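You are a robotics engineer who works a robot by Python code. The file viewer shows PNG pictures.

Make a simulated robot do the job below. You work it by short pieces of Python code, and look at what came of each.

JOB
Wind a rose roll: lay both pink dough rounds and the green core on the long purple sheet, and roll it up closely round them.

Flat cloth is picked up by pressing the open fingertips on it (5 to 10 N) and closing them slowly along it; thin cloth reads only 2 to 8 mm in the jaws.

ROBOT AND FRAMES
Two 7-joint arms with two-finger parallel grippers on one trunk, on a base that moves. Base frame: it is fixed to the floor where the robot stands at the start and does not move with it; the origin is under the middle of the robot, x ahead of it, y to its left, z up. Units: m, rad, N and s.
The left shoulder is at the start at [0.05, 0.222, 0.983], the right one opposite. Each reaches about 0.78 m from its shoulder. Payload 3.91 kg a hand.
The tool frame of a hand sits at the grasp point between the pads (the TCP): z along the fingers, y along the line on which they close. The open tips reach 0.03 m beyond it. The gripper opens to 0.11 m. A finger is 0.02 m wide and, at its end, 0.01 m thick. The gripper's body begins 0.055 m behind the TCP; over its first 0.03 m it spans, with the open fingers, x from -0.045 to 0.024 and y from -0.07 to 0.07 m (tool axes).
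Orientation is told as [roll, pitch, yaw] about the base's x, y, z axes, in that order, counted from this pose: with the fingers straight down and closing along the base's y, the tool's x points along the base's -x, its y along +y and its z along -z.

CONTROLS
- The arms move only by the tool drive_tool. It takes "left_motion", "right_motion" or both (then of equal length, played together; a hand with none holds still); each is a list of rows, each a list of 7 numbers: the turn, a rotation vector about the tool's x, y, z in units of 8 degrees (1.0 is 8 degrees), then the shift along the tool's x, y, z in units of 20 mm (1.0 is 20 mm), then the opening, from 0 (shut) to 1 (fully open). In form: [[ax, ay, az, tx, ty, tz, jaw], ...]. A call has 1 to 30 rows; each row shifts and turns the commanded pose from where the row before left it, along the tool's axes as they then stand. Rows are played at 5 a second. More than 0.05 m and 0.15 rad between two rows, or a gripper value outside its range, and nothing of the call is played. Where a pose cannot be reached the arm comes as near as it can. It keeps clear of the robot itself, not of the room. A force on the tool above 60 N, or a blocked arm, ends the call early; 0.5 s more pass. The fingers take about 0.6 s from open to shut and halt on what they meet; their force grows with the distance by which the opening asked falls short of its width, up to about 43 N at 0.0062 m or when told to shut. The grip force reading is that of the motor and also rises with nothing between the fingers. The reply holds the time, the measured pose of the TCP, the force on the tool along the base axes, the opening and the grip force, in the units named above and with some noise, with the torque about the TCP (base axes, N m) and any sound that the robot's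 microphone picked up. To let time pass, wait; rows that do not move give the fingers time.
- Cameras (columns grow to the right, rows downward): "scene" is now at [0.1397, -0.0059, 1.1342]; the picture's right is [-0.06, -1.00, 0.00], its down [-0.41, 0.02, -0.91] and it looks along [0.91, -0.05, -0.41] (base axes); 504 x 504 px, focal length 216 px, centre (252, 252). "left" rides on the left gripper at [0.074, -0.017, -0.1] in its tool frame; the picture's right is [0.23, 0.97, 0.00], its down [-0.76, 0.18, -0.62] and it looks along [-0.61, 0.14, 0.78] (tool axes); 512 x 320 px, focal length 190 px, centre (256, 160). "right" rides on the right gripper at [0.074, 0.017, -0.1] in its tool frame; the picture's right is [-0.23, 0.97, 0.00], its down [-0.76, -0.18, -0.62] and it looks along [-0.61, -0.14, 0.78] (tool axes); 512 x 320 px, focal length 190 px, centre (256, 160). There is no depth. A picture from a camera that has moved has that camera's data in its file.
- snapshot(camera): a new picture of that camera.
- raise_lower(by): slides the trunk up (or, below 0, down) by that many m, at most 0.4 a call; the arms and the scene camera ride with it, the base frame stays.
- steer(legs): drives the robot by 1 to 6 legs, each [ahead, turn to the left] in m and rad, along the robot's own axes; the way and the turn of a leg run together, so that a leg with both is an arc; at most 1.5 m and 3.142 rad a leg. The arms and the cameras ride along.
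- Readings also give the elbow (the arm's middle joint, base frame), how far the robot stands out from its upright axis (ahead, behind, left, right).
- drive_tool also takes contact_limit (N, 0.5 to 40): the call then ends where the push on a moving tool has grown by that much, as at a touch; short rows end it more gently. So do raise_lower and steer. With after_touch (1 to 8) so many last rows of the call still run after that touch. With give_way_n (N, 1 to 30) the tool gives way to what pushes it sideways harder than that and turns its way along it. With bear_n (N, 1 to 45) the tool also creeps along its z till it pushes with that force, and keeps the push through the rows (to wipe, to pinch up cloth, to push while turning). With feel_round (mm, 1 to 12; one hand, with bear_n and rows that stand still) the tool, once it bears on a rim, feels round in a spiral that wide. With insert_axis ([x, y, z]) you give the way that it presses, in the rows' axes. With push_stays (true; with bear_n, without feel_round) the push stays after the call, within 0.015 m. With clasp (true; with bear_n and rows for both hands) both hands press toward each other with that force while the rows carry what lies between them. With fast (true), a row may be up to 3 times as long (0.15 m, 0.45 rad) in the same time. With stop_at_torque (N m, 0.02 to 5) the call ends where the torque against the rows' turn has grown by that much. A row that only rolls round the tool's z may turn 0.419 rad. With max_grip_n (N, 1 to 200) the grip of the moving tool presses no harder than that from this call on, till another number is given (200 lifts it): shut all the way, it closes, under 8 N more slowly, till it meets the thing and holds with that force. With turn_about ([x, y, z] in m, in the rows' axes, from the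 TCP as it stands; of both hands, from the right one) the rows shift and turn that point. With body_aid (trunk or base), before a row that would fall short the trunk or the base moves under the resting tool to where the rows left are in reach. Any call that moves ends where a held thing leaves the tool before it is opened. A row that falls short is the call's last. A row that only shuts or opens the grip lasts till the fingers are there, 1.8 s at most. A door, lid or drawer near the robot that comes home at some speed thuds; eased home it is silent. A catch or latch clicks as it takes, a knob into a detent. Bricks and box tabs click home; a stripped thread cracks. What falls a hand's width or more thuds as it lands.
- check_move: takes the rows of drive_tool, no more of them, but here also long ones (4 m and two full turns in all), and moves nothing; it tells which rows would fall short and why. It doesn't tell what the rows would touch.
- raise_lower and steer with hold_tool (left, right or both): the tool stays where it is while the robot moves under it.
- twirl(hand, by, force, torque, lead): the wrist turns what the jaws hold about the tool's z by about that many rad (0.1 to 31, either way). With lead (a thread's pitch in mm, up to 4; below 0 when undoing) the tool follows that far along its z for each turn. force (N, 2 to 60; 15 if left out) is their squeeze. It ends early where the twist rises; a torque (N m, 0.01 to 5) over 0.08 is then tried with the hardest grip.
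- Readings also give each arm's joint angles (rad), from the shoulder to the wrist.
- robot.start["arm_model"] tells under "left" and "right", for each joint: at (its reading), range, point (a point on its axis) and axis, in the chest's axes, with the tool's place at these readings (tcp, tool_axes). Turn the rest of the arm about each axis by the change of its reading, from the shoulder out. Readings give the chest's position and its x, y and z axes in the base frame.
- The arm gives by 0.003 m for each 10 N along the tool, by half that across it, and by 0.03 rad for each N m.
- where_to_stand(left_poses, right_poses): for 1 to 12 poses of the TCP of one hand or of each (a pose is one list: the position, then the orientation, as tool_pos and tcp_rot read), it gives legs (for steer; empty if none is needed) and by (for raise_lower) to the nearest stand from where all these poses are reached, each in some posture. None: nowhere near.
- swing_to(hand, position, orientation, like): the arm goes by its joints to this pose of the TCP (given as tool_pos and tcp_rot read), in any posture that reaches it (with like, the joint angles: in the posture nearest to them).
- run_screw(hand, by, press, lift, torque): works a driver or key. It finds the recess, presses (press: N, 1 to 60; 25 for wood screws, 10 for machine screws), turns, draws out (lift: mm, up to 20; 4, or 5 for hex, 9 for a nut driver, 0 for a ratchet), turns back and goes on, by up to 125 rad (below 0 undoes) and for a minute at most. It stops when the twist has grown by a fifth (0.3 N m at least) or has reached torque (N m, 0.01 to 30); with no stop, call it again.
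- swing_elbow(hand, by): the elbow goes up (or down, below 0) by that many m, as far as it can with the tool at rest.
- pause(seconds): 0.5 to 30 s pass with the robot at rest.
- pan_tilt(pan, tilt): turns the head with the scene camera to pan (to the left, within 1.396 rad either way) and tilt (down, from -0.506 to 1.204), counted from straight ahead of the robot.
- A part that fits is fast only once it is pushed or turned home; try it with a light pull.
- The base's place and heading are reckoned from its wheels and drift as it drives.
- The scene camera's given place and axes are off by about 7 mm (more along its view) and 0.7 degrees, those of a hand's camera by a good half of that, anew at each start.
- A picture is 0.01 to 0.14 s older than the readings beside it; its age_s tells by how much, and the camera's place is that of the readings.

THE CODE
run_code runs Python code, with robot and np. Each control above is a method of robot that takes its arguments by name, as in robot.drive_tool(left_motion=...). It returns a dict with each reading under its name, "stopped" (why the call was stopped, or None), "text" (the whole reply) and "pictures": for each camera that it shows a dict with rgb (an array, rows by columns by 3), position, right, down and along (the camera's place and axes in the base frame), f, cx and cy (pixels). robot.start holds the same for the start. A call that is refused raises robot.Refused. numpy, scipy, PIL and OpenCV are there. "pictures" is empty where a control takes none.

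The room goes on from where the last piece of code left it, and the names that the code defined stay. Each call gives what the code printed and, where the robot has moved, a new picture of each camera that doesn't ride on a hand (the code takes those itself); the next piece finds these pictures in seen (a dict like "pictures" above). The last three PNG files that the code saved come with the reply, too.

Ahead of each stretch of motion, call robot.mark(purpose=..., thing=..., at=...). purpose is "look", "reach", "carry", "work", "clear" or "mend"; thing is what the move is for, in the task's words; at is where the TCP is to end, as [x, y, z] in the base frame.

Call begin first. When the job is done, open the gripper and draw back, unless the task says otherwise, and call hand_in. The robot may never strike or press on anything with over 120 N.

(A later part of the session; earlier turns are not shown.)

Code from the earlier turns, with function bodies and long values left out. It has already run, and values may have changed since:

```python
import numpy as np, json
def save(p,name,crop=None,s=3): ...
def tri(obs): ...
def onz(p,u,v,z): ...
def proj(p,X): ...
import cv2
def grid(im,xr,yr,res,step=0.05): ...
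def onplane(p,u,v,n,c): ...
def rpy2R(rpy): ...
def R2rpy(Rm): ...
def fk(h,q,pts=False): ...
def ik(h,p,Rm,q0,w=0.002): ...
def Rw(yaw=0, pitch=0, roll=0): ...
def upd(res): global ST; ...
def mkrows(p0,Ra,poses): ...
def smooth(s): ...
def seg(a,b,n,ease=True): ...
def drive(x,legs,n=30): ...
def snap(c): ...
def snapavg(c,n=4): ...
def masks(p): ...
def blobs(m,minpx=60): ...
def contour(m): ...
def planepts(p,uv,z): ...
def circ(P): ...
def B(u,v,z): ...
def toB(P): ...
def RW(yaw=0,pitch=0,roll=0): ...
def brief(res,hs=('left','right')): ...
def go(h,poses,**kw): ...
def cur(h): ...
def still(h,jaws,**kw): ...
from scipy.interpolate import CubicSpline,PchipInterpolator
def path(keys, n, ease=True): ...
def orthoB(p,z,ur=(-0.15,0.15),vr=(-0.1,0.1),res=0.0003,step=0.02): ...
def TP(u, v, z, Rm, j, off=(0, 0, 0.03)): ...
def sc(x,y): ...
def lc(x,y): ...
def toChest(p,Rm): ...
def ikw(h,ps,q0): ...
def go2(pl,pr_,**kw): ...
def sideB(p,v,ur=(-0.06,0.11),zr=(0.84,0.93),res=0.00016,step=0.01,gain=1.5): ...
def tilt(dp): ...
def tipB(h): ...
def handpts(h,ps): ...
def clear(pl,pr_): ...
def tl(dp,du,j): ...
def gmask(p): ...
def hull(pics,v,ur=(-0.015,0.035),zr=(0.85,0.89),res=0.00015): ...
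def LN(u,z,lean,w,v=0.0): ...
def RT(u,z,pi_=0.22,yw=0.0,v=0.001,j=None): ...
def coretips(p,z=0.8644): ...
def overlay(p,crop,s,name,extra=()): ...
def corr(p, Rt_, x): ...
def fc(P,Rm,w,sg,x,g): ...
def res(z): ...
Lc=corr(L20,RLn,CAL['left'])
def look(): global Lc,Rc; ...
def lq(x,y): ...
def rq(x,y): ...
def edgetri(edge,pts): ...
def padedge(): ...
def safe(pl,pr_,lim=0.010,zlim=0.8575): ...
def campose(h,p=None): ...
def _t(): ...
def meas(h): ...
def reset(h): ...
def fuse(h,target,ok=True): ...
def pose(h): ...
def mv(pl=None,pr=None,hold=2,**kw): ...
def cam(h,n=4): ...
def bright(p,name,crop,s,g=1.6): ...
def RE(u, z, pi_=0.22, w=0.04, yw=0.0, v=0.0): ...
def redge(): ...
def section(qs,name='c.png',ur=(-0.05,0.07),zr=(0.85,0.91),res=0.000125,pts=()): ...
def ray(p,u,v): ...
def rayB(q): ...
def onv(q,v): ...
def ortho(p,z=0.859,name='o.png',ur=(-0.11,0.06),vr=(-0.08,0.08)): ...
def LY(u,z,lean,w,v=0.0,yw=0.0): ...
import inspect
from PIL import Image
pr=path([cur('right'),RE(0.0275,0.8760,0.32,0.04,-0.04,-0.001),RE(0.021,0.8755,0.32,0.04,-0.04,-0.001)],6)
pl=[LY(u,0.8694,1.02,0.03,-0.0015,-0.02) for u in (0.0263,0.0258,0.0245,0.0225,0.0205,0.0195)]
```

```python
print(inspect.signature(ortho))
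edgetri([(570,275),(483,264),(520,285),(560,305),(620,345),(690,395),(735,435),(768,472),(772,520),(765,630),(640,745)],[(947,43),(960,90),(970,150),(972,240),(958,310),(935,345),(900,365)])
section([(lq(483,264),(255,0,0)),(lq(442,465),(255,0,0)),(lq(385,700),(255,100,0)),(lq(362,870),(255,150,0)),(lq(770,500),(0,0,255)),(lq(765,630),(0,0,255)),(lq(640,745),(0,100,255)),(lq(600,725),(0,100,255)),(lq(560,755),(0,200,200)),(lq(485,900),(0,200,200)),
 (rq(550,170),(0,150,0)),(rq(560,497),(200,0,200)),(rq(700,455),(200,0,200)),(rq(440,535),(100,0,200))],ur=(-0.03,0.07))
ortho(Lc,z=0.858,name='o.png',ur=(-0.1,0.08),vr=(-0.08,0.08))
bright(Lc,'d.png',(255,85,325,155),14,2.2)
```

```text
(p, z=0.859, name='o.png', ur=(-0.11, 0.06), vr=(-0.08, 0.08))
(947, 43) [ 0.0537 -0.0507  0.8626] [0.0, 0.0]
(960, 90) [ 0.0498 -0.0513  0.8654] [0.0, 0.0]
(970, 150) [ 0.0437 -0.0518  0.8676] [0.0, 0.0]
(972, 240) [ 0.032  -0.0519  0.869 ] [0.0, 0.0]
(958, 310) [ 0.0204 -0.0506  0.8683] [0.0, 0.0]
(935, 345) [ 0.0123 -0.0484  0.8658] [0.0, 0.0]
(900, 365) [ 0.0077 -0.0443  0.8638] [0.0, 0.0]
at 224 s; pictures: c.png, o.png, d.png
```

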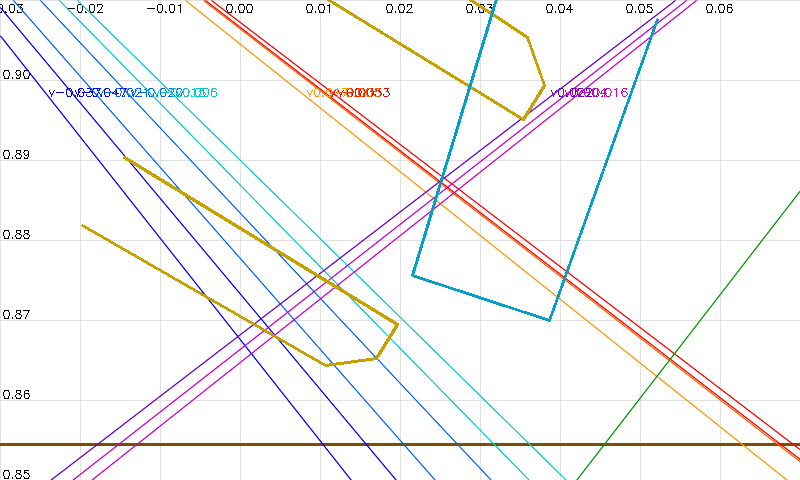

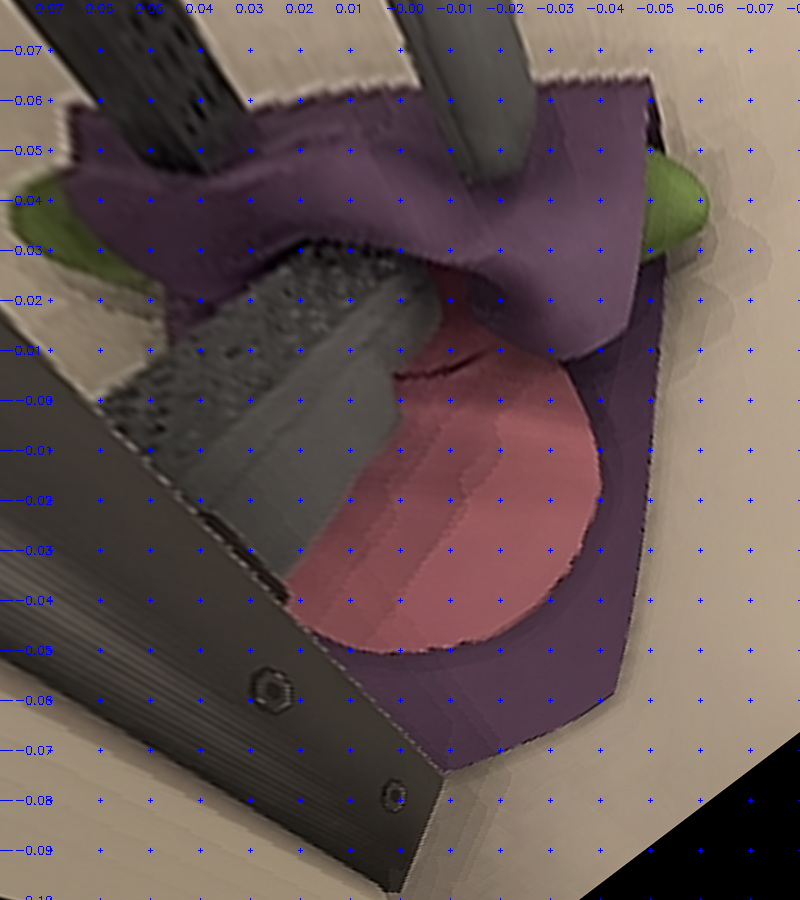

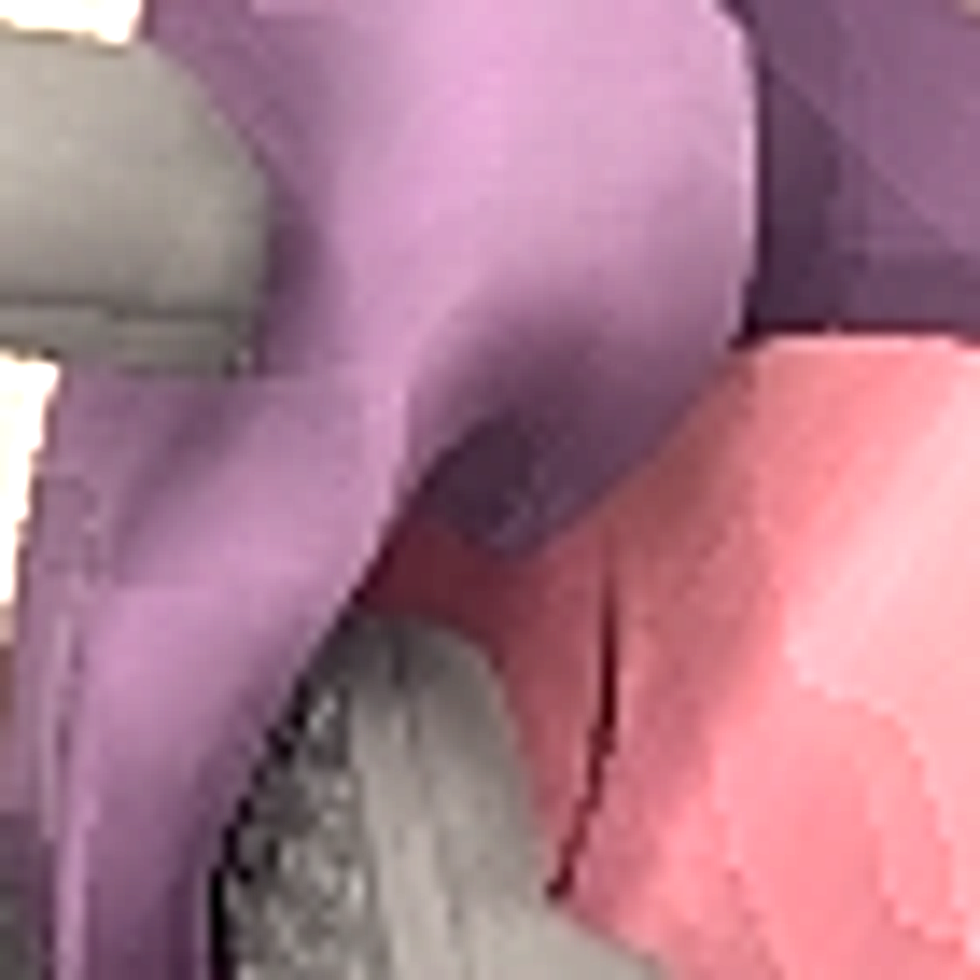

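```python
import time as _t
class Sim2:
    def __init__(s,Bs=2.5e-5,ky=110,mdd=0.3,mb=0.4,mf=1.0,core=(0.003,0.006),ub=0.047,rb=0.0078,hook=0.016,uc=0.032,utail=-0.0755,pb=0.4):
        s.par=dict(Bs=Bs,ky=ky,mdd=mdd,mb=mb,mf=mf);s.t=0.0018;t=s.t;s.core=core
        L=0.1875;n=63;l=L/(n-1)
        # centre line from tail to head: floor, back bend, top, hook
        fl=ub-utail;bend=np.pi*rb;rh=0.0045;hb=2.5*rh
        def kap(x): return np.where((x>fl)&(x<fl+bend),1/rb,0)+np.where((x>L-hook)&(x<L-hook+hb),1/rh,0)
        xs=np.linspace(0,L,2000);ang=np.cumsum(kap(xs))*(xs[1]);C=np.c_[utail+np.cumsum(np.cos(ang))*xs[1],t/2+np.cumsum(np.sin(ang))*xs[1]]
        Nn=np.c_[-np.sin(ang),np.cos(ang)]
        def lay(x0,length,off,n):
            Pq=C+Nn*(off(xs))[:,None];d=np.r_[0,np.cumsum(np.linalg.norm(np.diff(Pq,axis=0),axis=1))];d0=np.interp(x0,xs,d)
            q=d0+np.linspace(0,length,n);return np.c_[np.interp(q,d,Pq[:,0]),np.interp(q,d,Pq[:,1])]
        Pp=lay(0,L,lambda x:0*x,n);Pb=lay(0.0255,0.076,lambda x:0*x+t,26)
        Pa=lay(0.0815,0.076,lambda x:t+t*np.clip((0.112-x)/0.008,0,1),26)
        s.X=np.r_[Pp,Pb,Pa];s.N=len(s.X);s.id=np.r_[[0]*n,[1]*26,[2]*26]
        xw=np.linspace(-1,1,26);wr=np.maximum(0.776*np.sqrt(1-xw**2),0.3);xp=np.linspace(0,L,n);wp=np.clip(0.3+np.minimum(xp,L-xp)/0.016*0.7,0,1)
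        s.wf=np.r_[wp,wr,wr];s.mg=s.wf*0.211*l*9.81;s.m=np.maximum(s.wf,0.8)*0.211*l
        s.sg=np.array([i for i in range(s.N-1) if s.id[i]==s.id[i+1]]);s.l0=np.linalg.norm(s.X[s.sg+1]-s.X[s.sg],axis=1)
        s.bn=np.array([i for i in range(1,s.N-1) if s.id[i-1]==s.id[i+1]]);s.kb=Bs*s.wf[s.bn]/l;s.ty=ky*l
        th=s.angles();s.tp=np.where(th>0.55*0+1/rb*l*1.35,th*0.9,th*pb)
        s.tp=np.where((s.id[s.bn]==0)&(s.bn*l>L-hook-0.002),th*0.95,th*pb);s.th0=th
        s.V=np.zeros_like(s.X);s.H=np.zeros((s.N,len(s.sg)));s.Hb=np.zeros(s.N);s.Hc=np.zeros(s.N);s.Hf={}
        s.c=np.array([uc,3*t+core[1]-0.0005,0.0]);s.cv=np.zeros(3);s.cm=0.015;s.cI=0.015*(0.5*core[1]**2+core[0]**2/2)*2;s.Hcb=np.zeros(2)
        s.f=[];s.Ff=[];s.snaps=[]
    def angles(s):
        a=s.X[s.bn]-s.X[s.bn-1];b=s.X[s.bn+1]-s.X[s.bn];return np.arctan2(a[:,0]*b[:,1]-a[:,1]*b[:,0],(a*b).sum(1))
    def run(s,fun,T,nsnap=0,dt=1.2e-4):
        # fun(tau) -> list of polylines (complex arrays)
        p=s.par;t=s.t;kn=1500.;kt=800.;N=s.N;sg=s.sg;bn=s.bn
        Z=s.X[:,0]+1j*s.X[:,1];V=s.V[:,0]+1j*s.V[:,1];ns=int(T/dt);blk=25
        def acc(F,i,f): F+=np.bincount(i,f.real,N)+1j*np.bincount(i,f.imag,N)
        adj=(s.id[:,None]==s.id[sg][None])&(np.abs(np.arange(N)[:,None]-sg[None]-0.5)<2.6)
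        snapat=set(int(round(k*(ns//blk)/nsnap))-1 for k in range(1,nsnap+1)) if nsnap else ()
        th0=s.th0;s.Fmax=0
        for kb_ in range(ns//blk):
            f0=fun(kb_*blk/ns);f1=fun((kb_+1)*blk/ns)
            mid=(Z[sg]+Z[sg+1])/2;ok=(np.abs(Z[:,None]-mid[None])<0.0036)&~adj;s.H[~ok]=0;I,J=np.nonzero(ok);Hp=s.H[I,J];a_=sg[J]
            if f0:
                A0=np.concatenate([q[:-1] for q in f0]);B0=np.concatenate([q[1:] for q in f0]);A1=np.concatenate([q[:-1] for q in f1]);B1=np.concatenate([q[1:] for q in f1])
                e=B0-A0;tt=np.clip(((Z[:,None]-A0)*e.conj()).real/np.abs(e)**2,0,1);dd=np.abs(Z[:,None]-A0-tt*e)
                own=np.concatenate([[k]*(len(q)-1) for k,q in enumerate(f0)])
                okf=dd<0.0032
                if s.Hf.get('h') is None or s.Hf['h'].shape!=okf.shape: s.Hf['h']=np.zeros(okf.shape)
                s.Hf['h'][~okf]=0;If,Jf=np.nonzero(okf);Hf=s.Hf['h'][If,Jf];vA=(A1-A0)[Jf]/(blk*dt);vB=(B1-B0)[Jf]/(blk*dt);Af=A0[Jf].copy();Bf=B0[Jf].copy()
            else: If=[]
            Fsum=np.zeros(len(f0),complex)
            for k in range(blk):
                F=-1j*s.mg-6*s.m*V
                e=Z[sg+1]-Z[sg];le=np.abs(e);d=e/le;fa=(5000*(le-s.l0)+0.6*((V[sg+1]-V[sg])*d.conj()).real)*d
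                F[sg]+=fa;F[sg+1]-=fa
                a=Z[bn]-Z[bn-1];b=Z[bn+1]-Z[bn];th=np.angle(b*a.conj());el=np.clip(th-s.tp,-s.ty,s.ty);s.tp=th-el
                M=s.kb*(el+0.04*th)+1.0e-6*(th-th0)/dt;th0=th
                ga=1j*M/a.conj();gb=1j*M/b.conj();F[bn-1]-=ga;F[bn]+=ga+gb;F[bn+1]-=gb
                # sheet-sheet
                e=Z[a_+1]-Z[a_];tt=np.clip(((Z[I]-Z[a_])*e.conj()).real/np.abs(e)**2,0,1);r=Z[I]-Z[a_]-tt*e;dist=np.abs(r)+1e-9;n=r/dist
                vr=(V[I]-V[a_]*(1-tt)-V[a_+1]*tt)*n.conj();pen=t-dist;fn=np.where(pen>0,np.maximum(kn*0.6*pen-0.25*vr.real,0),0)
                lim=p['mdd']*fn/kt;Hp=np.clip(Hp+vr.imag*dt,-lim,lim);f=(fn-1j*kt*Hp)*n
                acc(F,np.r_[I,a_,a_+1],np.r_[f,-f*(1-tt),-f*tt])
                # board
                pen=t/2-Z.imag;fn=np.where(pen>0,np.maximum(kn*pen-0.5*V.imag,0),0);lim=p['mb']*fn/kt;s.Hb=np.clip(s.Hb+V.real*dt,-lim,lim);F+=1j*fn-kt*s.Hb
                # core (capsule)
                cz=s.c[0]+1j*s.c[1];ax=np.exp(1j*s.c[2]);q=np.clip(((Z-cz)*ax.conjugate()).real,-s.core[0],s.core[0]);r=Z-cz-q*ax;dist=np.abs(r)+1e-9;n=r/dist
                vr=(V-(s.cv[0]+1j*s.cv[1])-1j*s.cv[2]*(Z-cz))*n.conj();pen=s.core[1]+t/2-dist;fn=np.where(pen>0,np.maximum(500*pen-0.4*vr.real,0),0)
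                lim=p['mdd']*fn/kt;s.Hc=np.clip(s.Hc+vr.imag*dt,-lim,lim);f=(fn-1j*kt*s.Hc)*n;F+=f;fc=-f.sum();tc=-((Z-cz).conj()*f).imag.sum()
                low=s.c[1]-abs(s.core[0]*ax.imag)-s.core[1]
                if low<0: fc+=-1j*3000*low-2*s.cv[0]-2j*s.cv[1]
                s.cv+=dt*np.array([fc.real/s.cm-6*s.cv[0],fc.imag/s.cm-9.81-6*s.cv[1],tc/s.cI-30*s.cv[2]]);s.c+=dt*s.cv
                if len(If):
                    e=Bf-Af;tt=np.clip(((Z[If]-Af)*e.conj()).real/np.abs(e)**2,0,1);r=Z[If]-Af-tt*e;dist=np.abs(r)+1e-9;n=r/dist
                    vr=(V[If]-vA*(1-tt)-vB*tt)*n.conj();pen=t/2+0.0015-dist;fn=np.where(pen>0,np.maximum(kn*0.7*pen-0.3*vr.real,0),0)
                    lim=p['mf']*fn/kt;Hf=np.clip(Hf+vr.imag*dt,-lim,lim);f=(fn-1j*kt*Hf)*n;acc(F,If,f);Af+=vA*dt;Bf+=vB*dt
                    if k==blk-1: np.add.at(Fsum,own[Jf],-f)
                V+=dt*F/s.m;Z+=dt*V
            s.H[I,J]=Hp
            if len(If): s.Hf['h'][If,Jf]=Hf
            s.Ff=Fsum;s.f=f1
            if len(Fsum): s.Fmax=max(s.Fmax,np.abs(Fsum).max())
            if kb_ in snapat: s.snaps.append((Z.copy(),s.c.copy(),f1,Fsum.copy()))
        s.th0=th0;s.X=np.c_[Z.real,Z.imag];s.V=np.c_[V.real,V.imag];return s
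    def turns(s):
        Z=s.X[s.id==0]@np.array([1,1j])-(s.c[0]+1j*s.c[1]);return round(float(np.degrees(np.abs(np.angle(Z[1:]/Z[:-1]).sum()))))
def draw2(sims,name='sim.png',ur=(-0.09,0.11),zr=(-0.003,0.075),res=0.0005,cols=None):
    rows=[]
    for s in sims:
        ims=[]
        for Z,c,fs,Fs in s.snaps:
            im=np.full((int((zr[1]-zr[0])/res),int((ur[1]-ur[0])/res),3),255,np.uint8)
            px=lambda z:np.c_[(np.real(z)-ur[0])/res*8,(zr[1]-np.imag(z))/res*8].astype(np.int32)
            cv2.polylines(im,[px(np.array([ur[0],ur[1]])+0j)],False,(120,80,0),1,cv2.LINE_AA,3)
            for u in np.arange(-0.1,0.2,0.02): cv2.polylines(im,[px(np.array([u,u-0.002j]))],False,(0,0,0) if abs(u)>1e-6 else (255,0,0),1,cv2.LINE_AA,3)
            cz=c[0]+1j*c[1];ax=np.exp(1j*c[2])*s.core[0];cv2.polylines(im,[px(np.array([cz-ax,cz+ax]))],False,(110,170,60),int(2*s.core[1]/res),cv2.LINE_AA,3)
            for k,col in enumerate([(110,50,140),(240,110,120),(250,160,90)]): cv2.polylines(im,[px(Z[s.id==k])],False,col,max(1,int(0.0014/res)),cv2.LINE_AA,3)
            for q in fs: cv2.polylines(im,[px(q)],False,(70,70,70),max(1,int(0.003/res)),cv2.LINE_AA,3)
            cv2.putText(im,' '.join('%.1f'%abs(f) for f in Fs),(3,12),cv2.FONT_HERSHEY_SIMPLEX,0.4,(0,0,0),1);im[:,0]=180;im[0]=180;ims.append(im)
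        c_=cols or len(ims)
        while len(ims)%c_: ims.append(np.full_like(ims[0],255))
        for k in range(0,len(ims),c_): rows.append(np.concatenate(ims[k:k+c_],1))
    Image.fromarray(np.concatenate(rows,0)).save(name)
t0=_t.time();ss=[]
for kw in (dict(),dict(pb=0.0),dict(Bs=1.2e-5,pb=0.2)):
    s_=Sim2(**kw);s_.snaps.append((s_.X@np.array([1,1j]),s_.c.copy(),[],[]));s_.run(lambda x:[],0.6,3);ss.append(s_)
print(_t.time()-t0);draw2(ss)
import os;print(os.cpu_count())
```

```text
5.6810688972473145
2
at 224 s; pictures: sim.png
```

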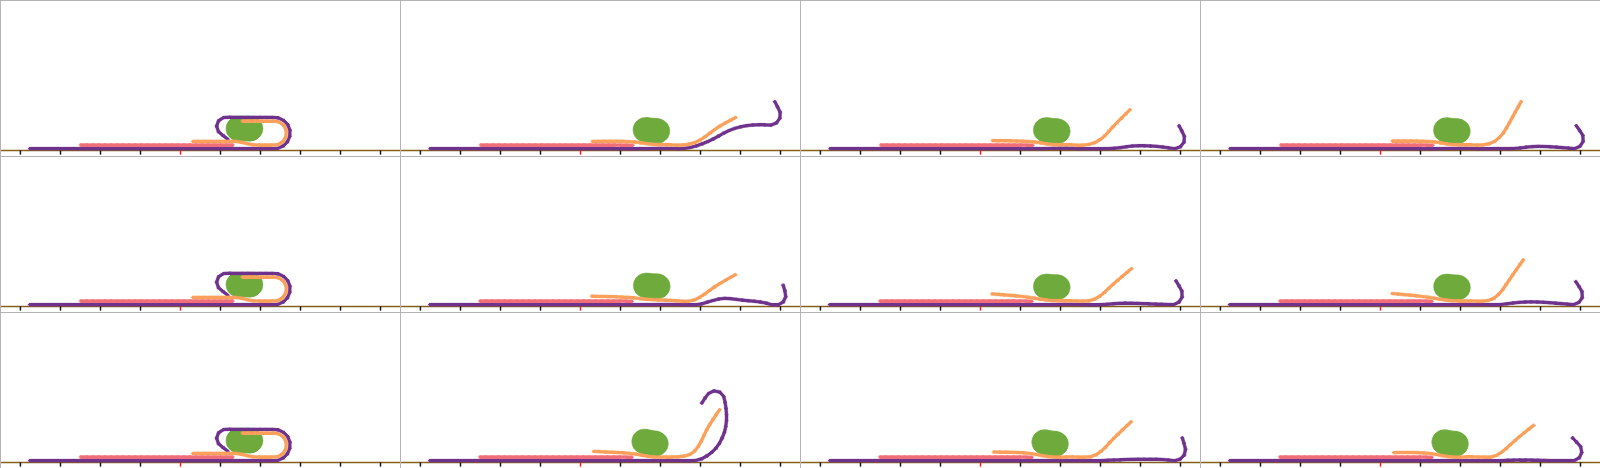

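```python
import copy
def fingerL(u,z,lean,w,which=(0,1)):
    # near pad edge at (u, z above board); returns polylines (shrunk by 1.5 mm)
    d=np.sin(lean)-1j*np.cos(lean);y=np.cos(lean)+1j*np.sin(lean);o=u+1j*z;r=0.0015
    prof=[(r,-0.085),(r,-r),(0.006,-r),(0.01-r,-0.004),(0.01-r,-0.024),(0.016-r,-0.027),(0.018-r,-0.085)]
    out=[np.array([o-y*a+d*b for a,b in prof]),np.array([o+y*w+y*a+d*b for a,b in prof])]
    return [out[k] for k in which]
def fingerR(u,z,p):
    d=-np.sin(p)-1j*np.cos(p);x=np.cos(p)-1j*np.sin(p);o=u+1j*z;r=0.0015
    return [np.array([o+x*a+d*b for a,b in[(r,-0.085),(r,-r),(0.018-r,-r),(0.018-r,-0.085)]])]
def keyf(keys,ts=None):
    K=np.array(keys,float);ts=np.linspace(0,1,len(K)) if ts is None else np.array(ts)/ts[-1];f=PchipInterpolator(ts,K);return lambda x:f(min(max(x,0),1))
def start(**kw):
    s=Sim2(core=(0.005,0.0042),rb=0.0075,ub=0.045,hook=0.016,pb=0.3,**kw)
    f=keyf([(0.0215,0.0235,0.32),(0.0215,0.0205,0.32),(0.0215,0.0205,0.32)])
    s.run(lambda x:fingerR(*f(x)),0.4,1);return s
t0=_t.time();ss=[];PAR=[dict(Bs=1.2e-5,ky=60),dict(Bs=2.5e-5,ky=40),dict(Bs=8e-6,ky=110),dict(Bs=1.5e-5,ky=80),dict(Bs=3e-5,ky=55),dict(Bs=5e-5,ky=30)]
for kw in PAR:
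    s_=start(**kw);f=keyf([(0.0215,0.0205,0.32),(0.0215,0.035,0.32),(0.0215,0.07,0.32),(0.0215,0.07,0.32)]);s_.run(lambda x:fingerR(*f(x)),1.2,3);ss.append(s_)
print(_t.time()-t0);draw2(ss)
```

```text
52.24501943588257
at 224 s; pictures: sim.png
```

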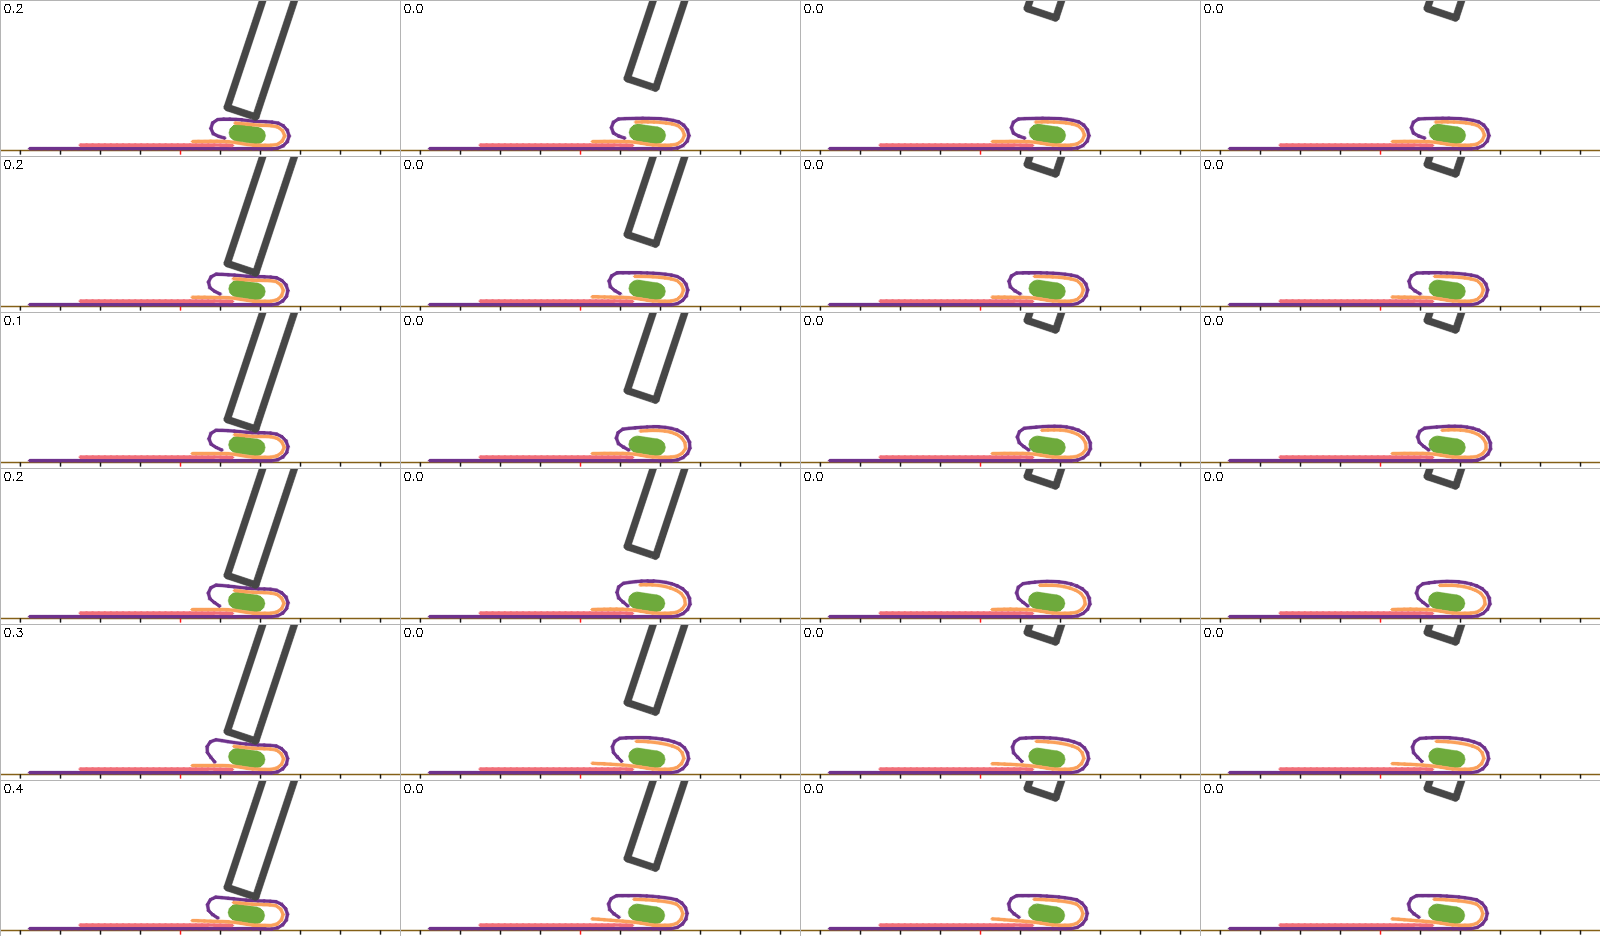

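```python
def both(keys,ts=None):
    f=keyf(keys,ts)
    def g(x):
        k=f(x);return fingerL(*k[:4])+fingerR(*k[4:])
    return g
PAR=[dict(Bs=1.5e-5,ky=80),dict(Bs=3e-5,ky=55),dict(Bs=2.5e-5,ky=40)]
S0=[start(**kw) for kw in PAR]
def trial(stages,S=None,name='sim.png',cols=None,**dk):
    out=[];t0=_t.time()
    for s0 in (S or S0):
        s=copy.deepcopy(s0);s.snaps=[]
        for keys,T,n in stages: s.run(both(keys) if not callable(keys) else keys,T,n)
        out.append(s)
    draw2(out,name,cols=cols,**dk);print('turns',[s.turns() for s in out],'time',round(_t.time()-t0));return out
ZL=0.015
S1=trial([([(0.010,ZL,1.02,0.03,0.0215,0.0205,0.32),(0.014,ZL-0.001,1.02,0.03,0.026,0.026,0.32),(0.024,ZL-0.001,1.02,0.03,0.04,0.035,0.3),(0.034,ZL-0.002,1.02,0.03,0.068,0.03,0.25),(0.034,ZL-0.002,1.02,0.03,0.068,0.006,0.2)],1.2,4)],ur=(-0.03,0.1),zr=(-0.003,0.05),res=0.00035)
```

```text
turns [375, 367, 374] time 22
at 224 s; pictures: sim.png
```

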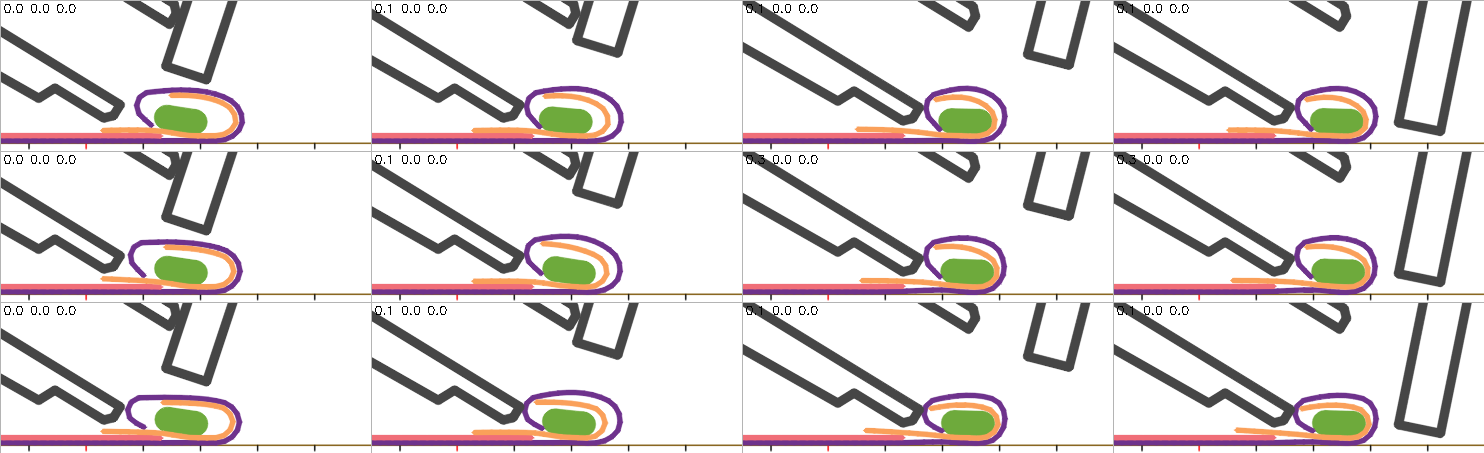

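```python
def K(P,zl,ru,rz,p=0.25,lean=1.02,w=0.03): return (P,zl,lean,w,ru,rz,p)
S2=trial([([K(.034,.013,.068,.006),K(.034,.013,.059,.005),K(.034,.013,.055,.011),K(.033,.013,.050,.018),K(.028,.013,.042,.023,.3),K(.018,.014,.032,.026,.3),K(.006,.014,.020,.026,.3),K(-.006,.014,.008,.025,.3),K(-.018,.014,-.002,.025,.3)],2.0,8)],S=S1,cols=4,ur=(-0.03,0.1),zr=(-0.003,0.05),res=0.00035)
```

```text
turns [356, 356, 413] time 29
at 224 s; pictures: sim.png
```

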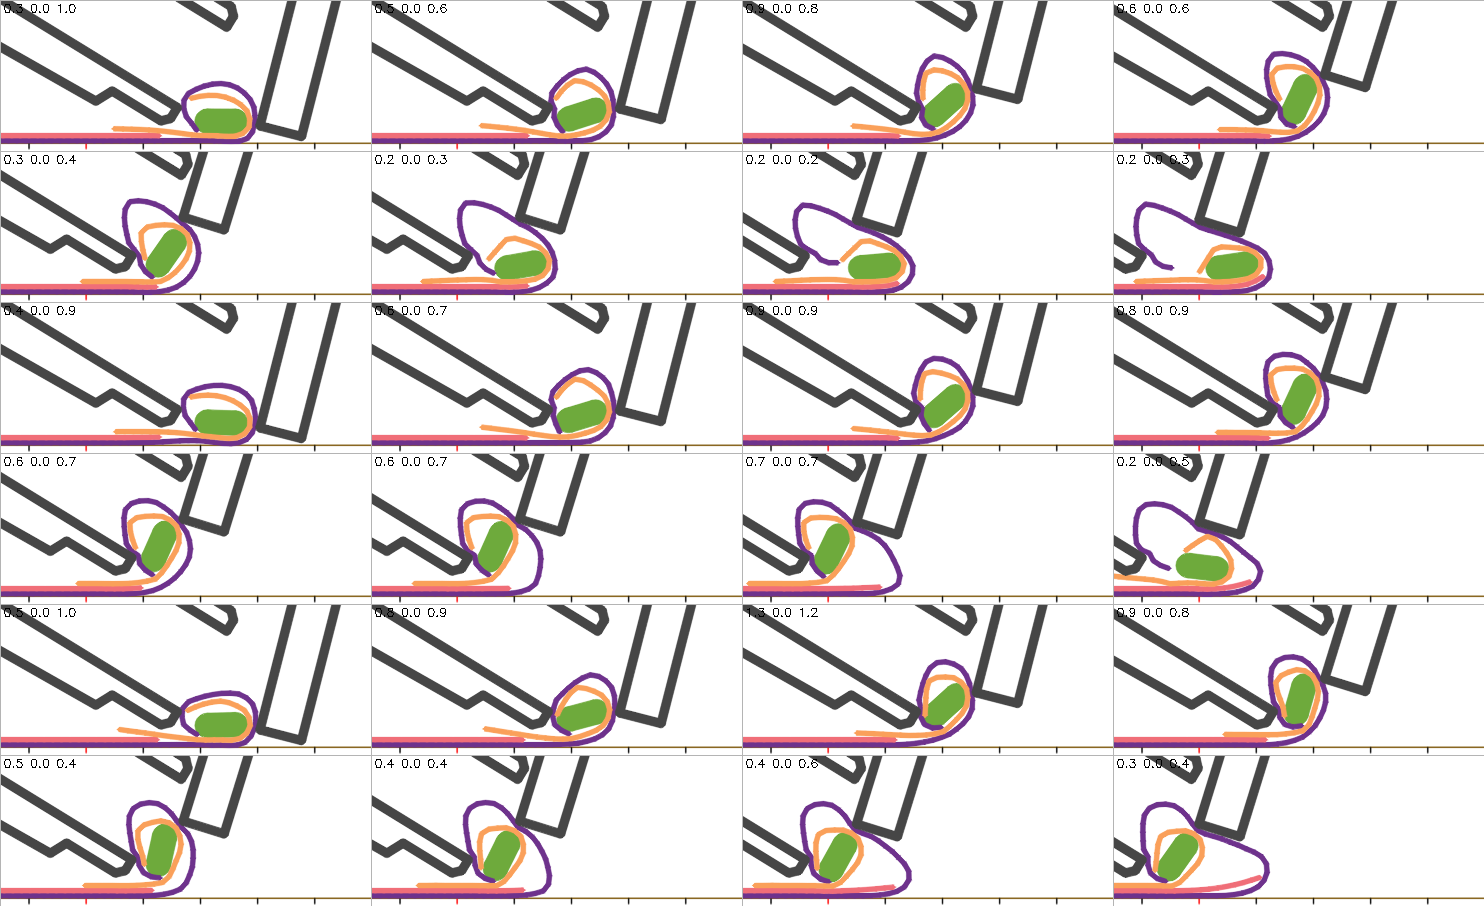

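```python
S2=trial([([K(.034,.013,.068,.006),K(.034,.013,.058,.005),K(.034,.013,.055,.012),K(.034,.013,.051,.021),K(.034,.013,.044,.029,.3),K(.033,.013,.034,.033,.3),K(.026,.014,.022,.032,.3),K(.012,.014,.010,.028,.3),K(-.008,.014,-.001,.025,.3)],2.0,8)],S=S1,cols=4,ur=(-0.03,0.1),zr=(-0.003,0.05),res=0.00035)
```

```text
turns [455, 456, 471] time 28
at 224 s; pictures: sim.png
```

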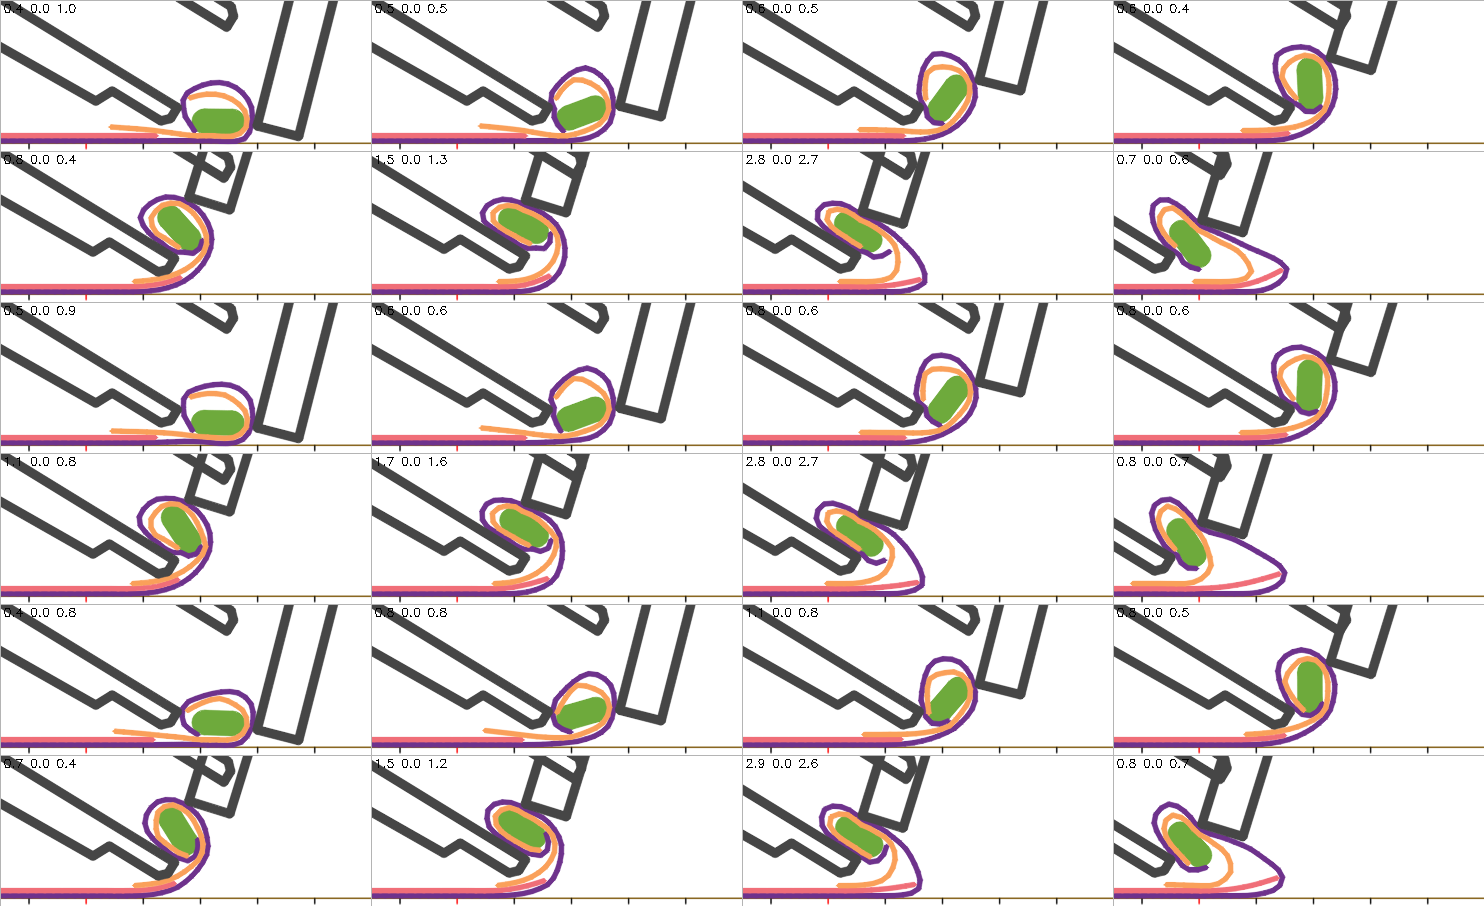

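```python
S2=trial([([K(.034,.013,.068,.006),K(.034,.013,.059,.005),K(.034,.013,.056,.013),K(.034,.013,.052,.023),K(.031,.013,.044,.031,.3),K(.024,.013,.033,.034,.3),K(.012,.014,.021,.032,.3),K(-.003,.014,.010,.028,.3),K(-.016,.014,.000,.025,.3)],1.6,8)],S=S1,cols=4,ur=(-0.03,0.1),zr=(-0.003,0.05),res=0.00035)
```

```text
turns [357, 356, 356] time 29
at 224 s; pictures: sim.png
```

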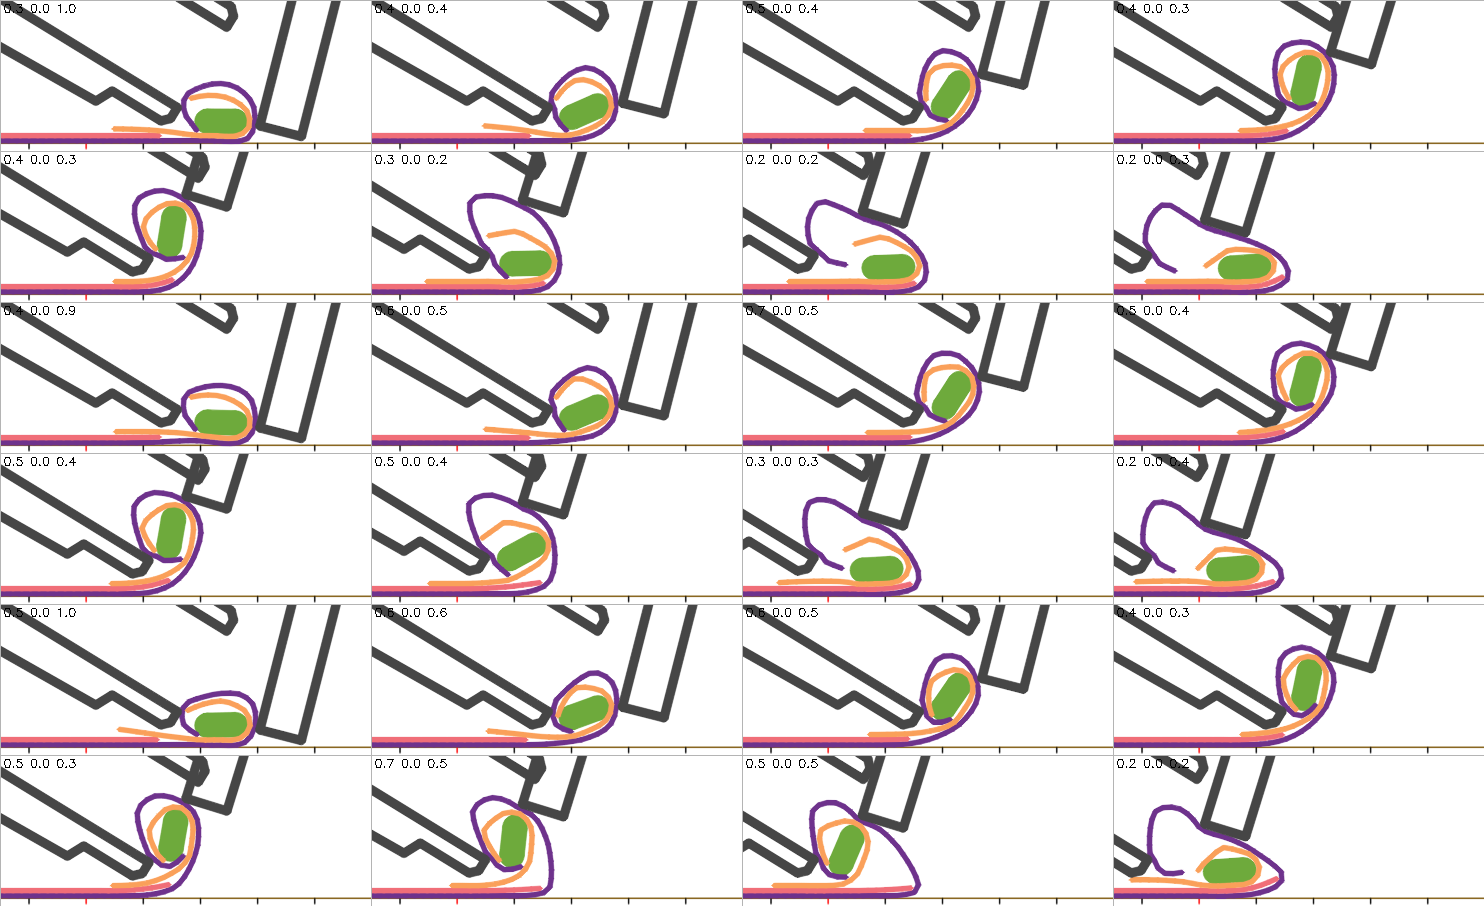

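```python
import textwrap
src=textwrap.dedent(inspect.getsource(Sim2.run)).replace("def run(s,fun,T,nsnap=0,dt=1.2e-4):","def run(s,fun,T,nsnap=0,dt=1.2e-4,pin=None):")
src=src.replace("        Fsum=np.zeros(len(f0),complex)\n","        Fsum=np.zeros(len(f0),complex)\n        if pin: q0=pin(kb_*blk/ns);vq=(pin((kb_+1)*blk/ns)-q0)/(blk*dt);nq=len(q0)\n")
src=src.replace("            V+=dt*F/s.m;Z+=dt*V\n","            if pin: F[:nq]+=1500*(q0+vq*dt*k-Z[:nq])+0.5*(vq-V[:nq])\n            V+=dt*F/s.m;Z+=dt*V\n")
ns_={};exec(src,globals(),ns_);Sim2.run=ns_['run'];RUNSRC=src
def pinf(keys,ts=None,n=3):
    f=keyf(keys,ts)
    def g(x):
        u,z,lean=f(x);d=np.sin(lean)-1j*np.cos(lean)   # tool z; tail tip points to the palm
        return u+1j*z-d*0.003*np.arange(n-1,-1,-1)
    return g
def trial2(stages,S,name='sim.png',cols=None,**dk):
    out=[];t0=_t.time()
    for s0 in S:
        s=copy.deepcopy(s0);s.snaps=[]
        for fun,T,n,pin in stages: s.run(fun or (lambda x:[]),T,n,pin=pin)
        out.append(s)
    draw2(out,name,cols=cols,**dk);print('turns',[s.turns() for s in out],'time',round(_t.time()-t0));return out
print([s.X[0].round(4) for s in S1])
pk=[(-0.069,0.001,1.57),(-0.062,0.025,0.9),(-0.04,0.06,0.6),(0.0,0.09,0.3),(0.04,0.09,0.0),(0.08,0.07,-0.2),(0.105,0.045,-0.3),(0.108,0.035,-0.3)]
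S3=trial2([(None,1.6,6,pinf(pk)),(None,0.5,2,None)],S1,cols=4,ur=(-0.06,0.14),zr=(-0.003,0.10),res=0.00055)
```

```text
[array([-0.0754,  0.0009]), array([-0.0754,  0.0009]), array([-0.0754,  0.0009])]
turns [562, 552, 559] time 21
at 224 s; pictures: sim.png
```

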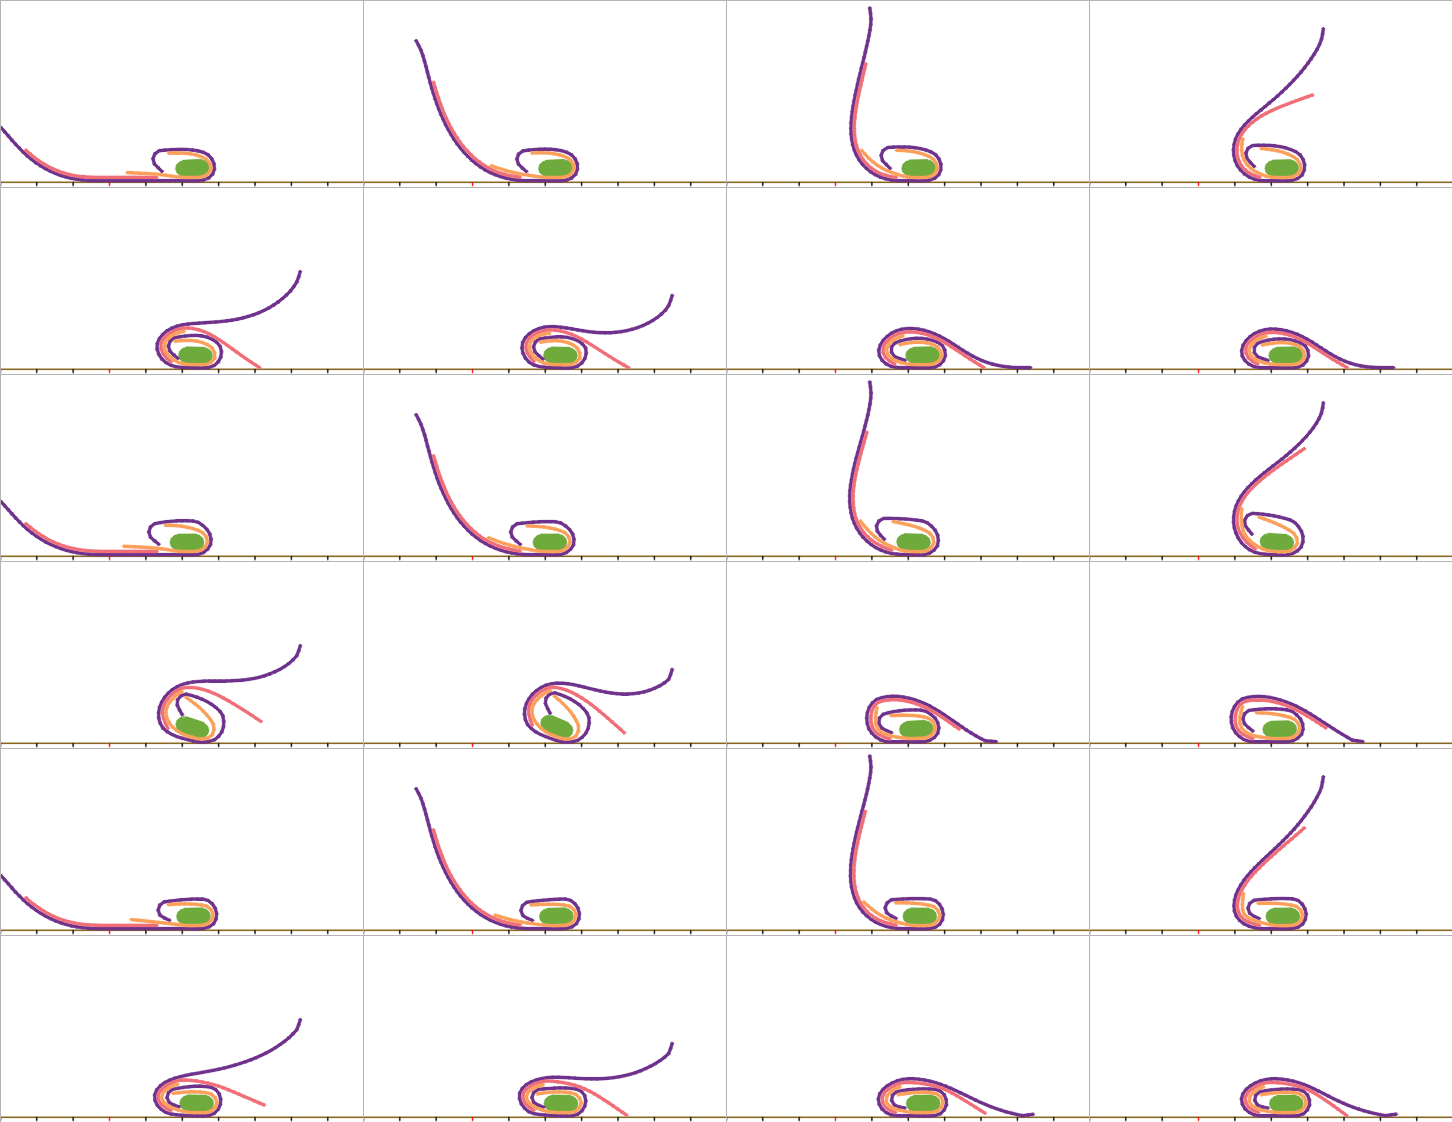

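```python
def gripf(keys,ts=None):
    # keys: centre between the pad edges (u,z), lean, w
    f=keyf(keys,ts)
    def g(x):
        u,z,lean,w=f(x);return fingerL(u-w/2*np.cos(lean),z-w/2*np.sin(lean),lean,w)
    return g
S4=trial2([(gripf([(0.035,0.05,0.45,0.055),(0.044,0.025,0.45,0.05),(0.046,0.0145,0.45,0.044),(0.046,0.0125,0.45,0.031)]),0.8,2,None),
 (gripf([(0.046,0.0125,0.45,0.031),(0.040,0.035,0.2,0.031),(0.03,0.047,-0.25,0.031),(0.032,0.032,-0.3,0.031),(0.040,0.018,-0.25,0.031),(0.045,0.0095,-0.1,0.031)]),1.3,4,None),
 (gripf([(0.045,0.0095,-0.1,0.031),(0.045,0.011,-0.1,0.05),(0.045,0.05,-0.1,0.06),(0.045,0.06,-0.1,0.06)]),0.7,2,None)],S3,cols=4,ur=(-0.02,0.12),zr=(-0.003,0.075),res=0.0004)
```

```text
turns [561, 559, 542] time 34
at 224 s; pictures: sim.png
```

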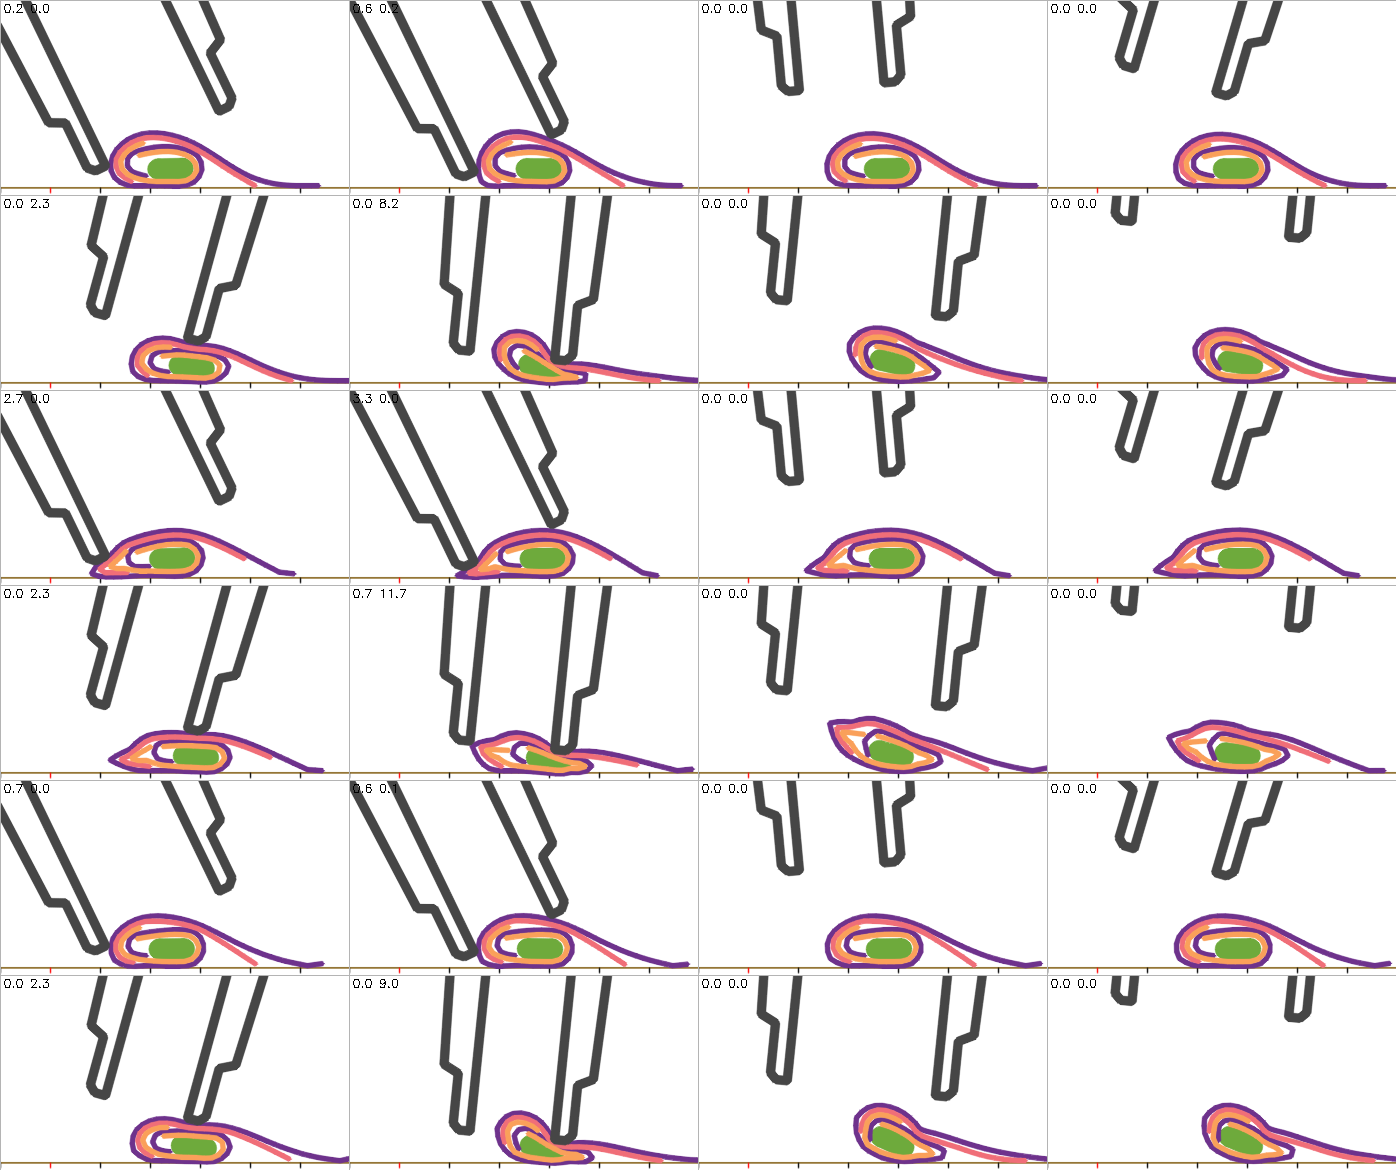

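```python
S4=trial2([(gripf([(0.035,0.04,0.0,0.064),(0.038,0.022,0.0,0.064),(0.039,0.008,0.0,0.062),(0.043,0.0055,0.0,0.044),(0.046,0.0055,0.0,0.034)]),1.0,4,None),
 (gripf([(0.046,0.0055,0.0,0.034),(0.040,0.03,-0.1,0.034),(0.03,0.045,-0.3,0.034),(0.032,0.032,-0.3,0.034),(0.040,0.018,-0.25,0.034),(0.045,0.0085,-0.1,0.034)]),1.3,4,None),
 (gripf([(0.045,0.0085,-0.1,0.034),(0.045,0.009,-0.1,0.055),(0.045,0.05,-0.1,0.06),(0.045,0.06,-0.1,0.06)]),0.7,2,None)],S3,cols=5,ur=(-0.01,0.11),zr=(-0.003,0.075),res=0.0004)
```

```text
turns [566, 563, 564] time 50
at 224 s; pictures: sim.png
```

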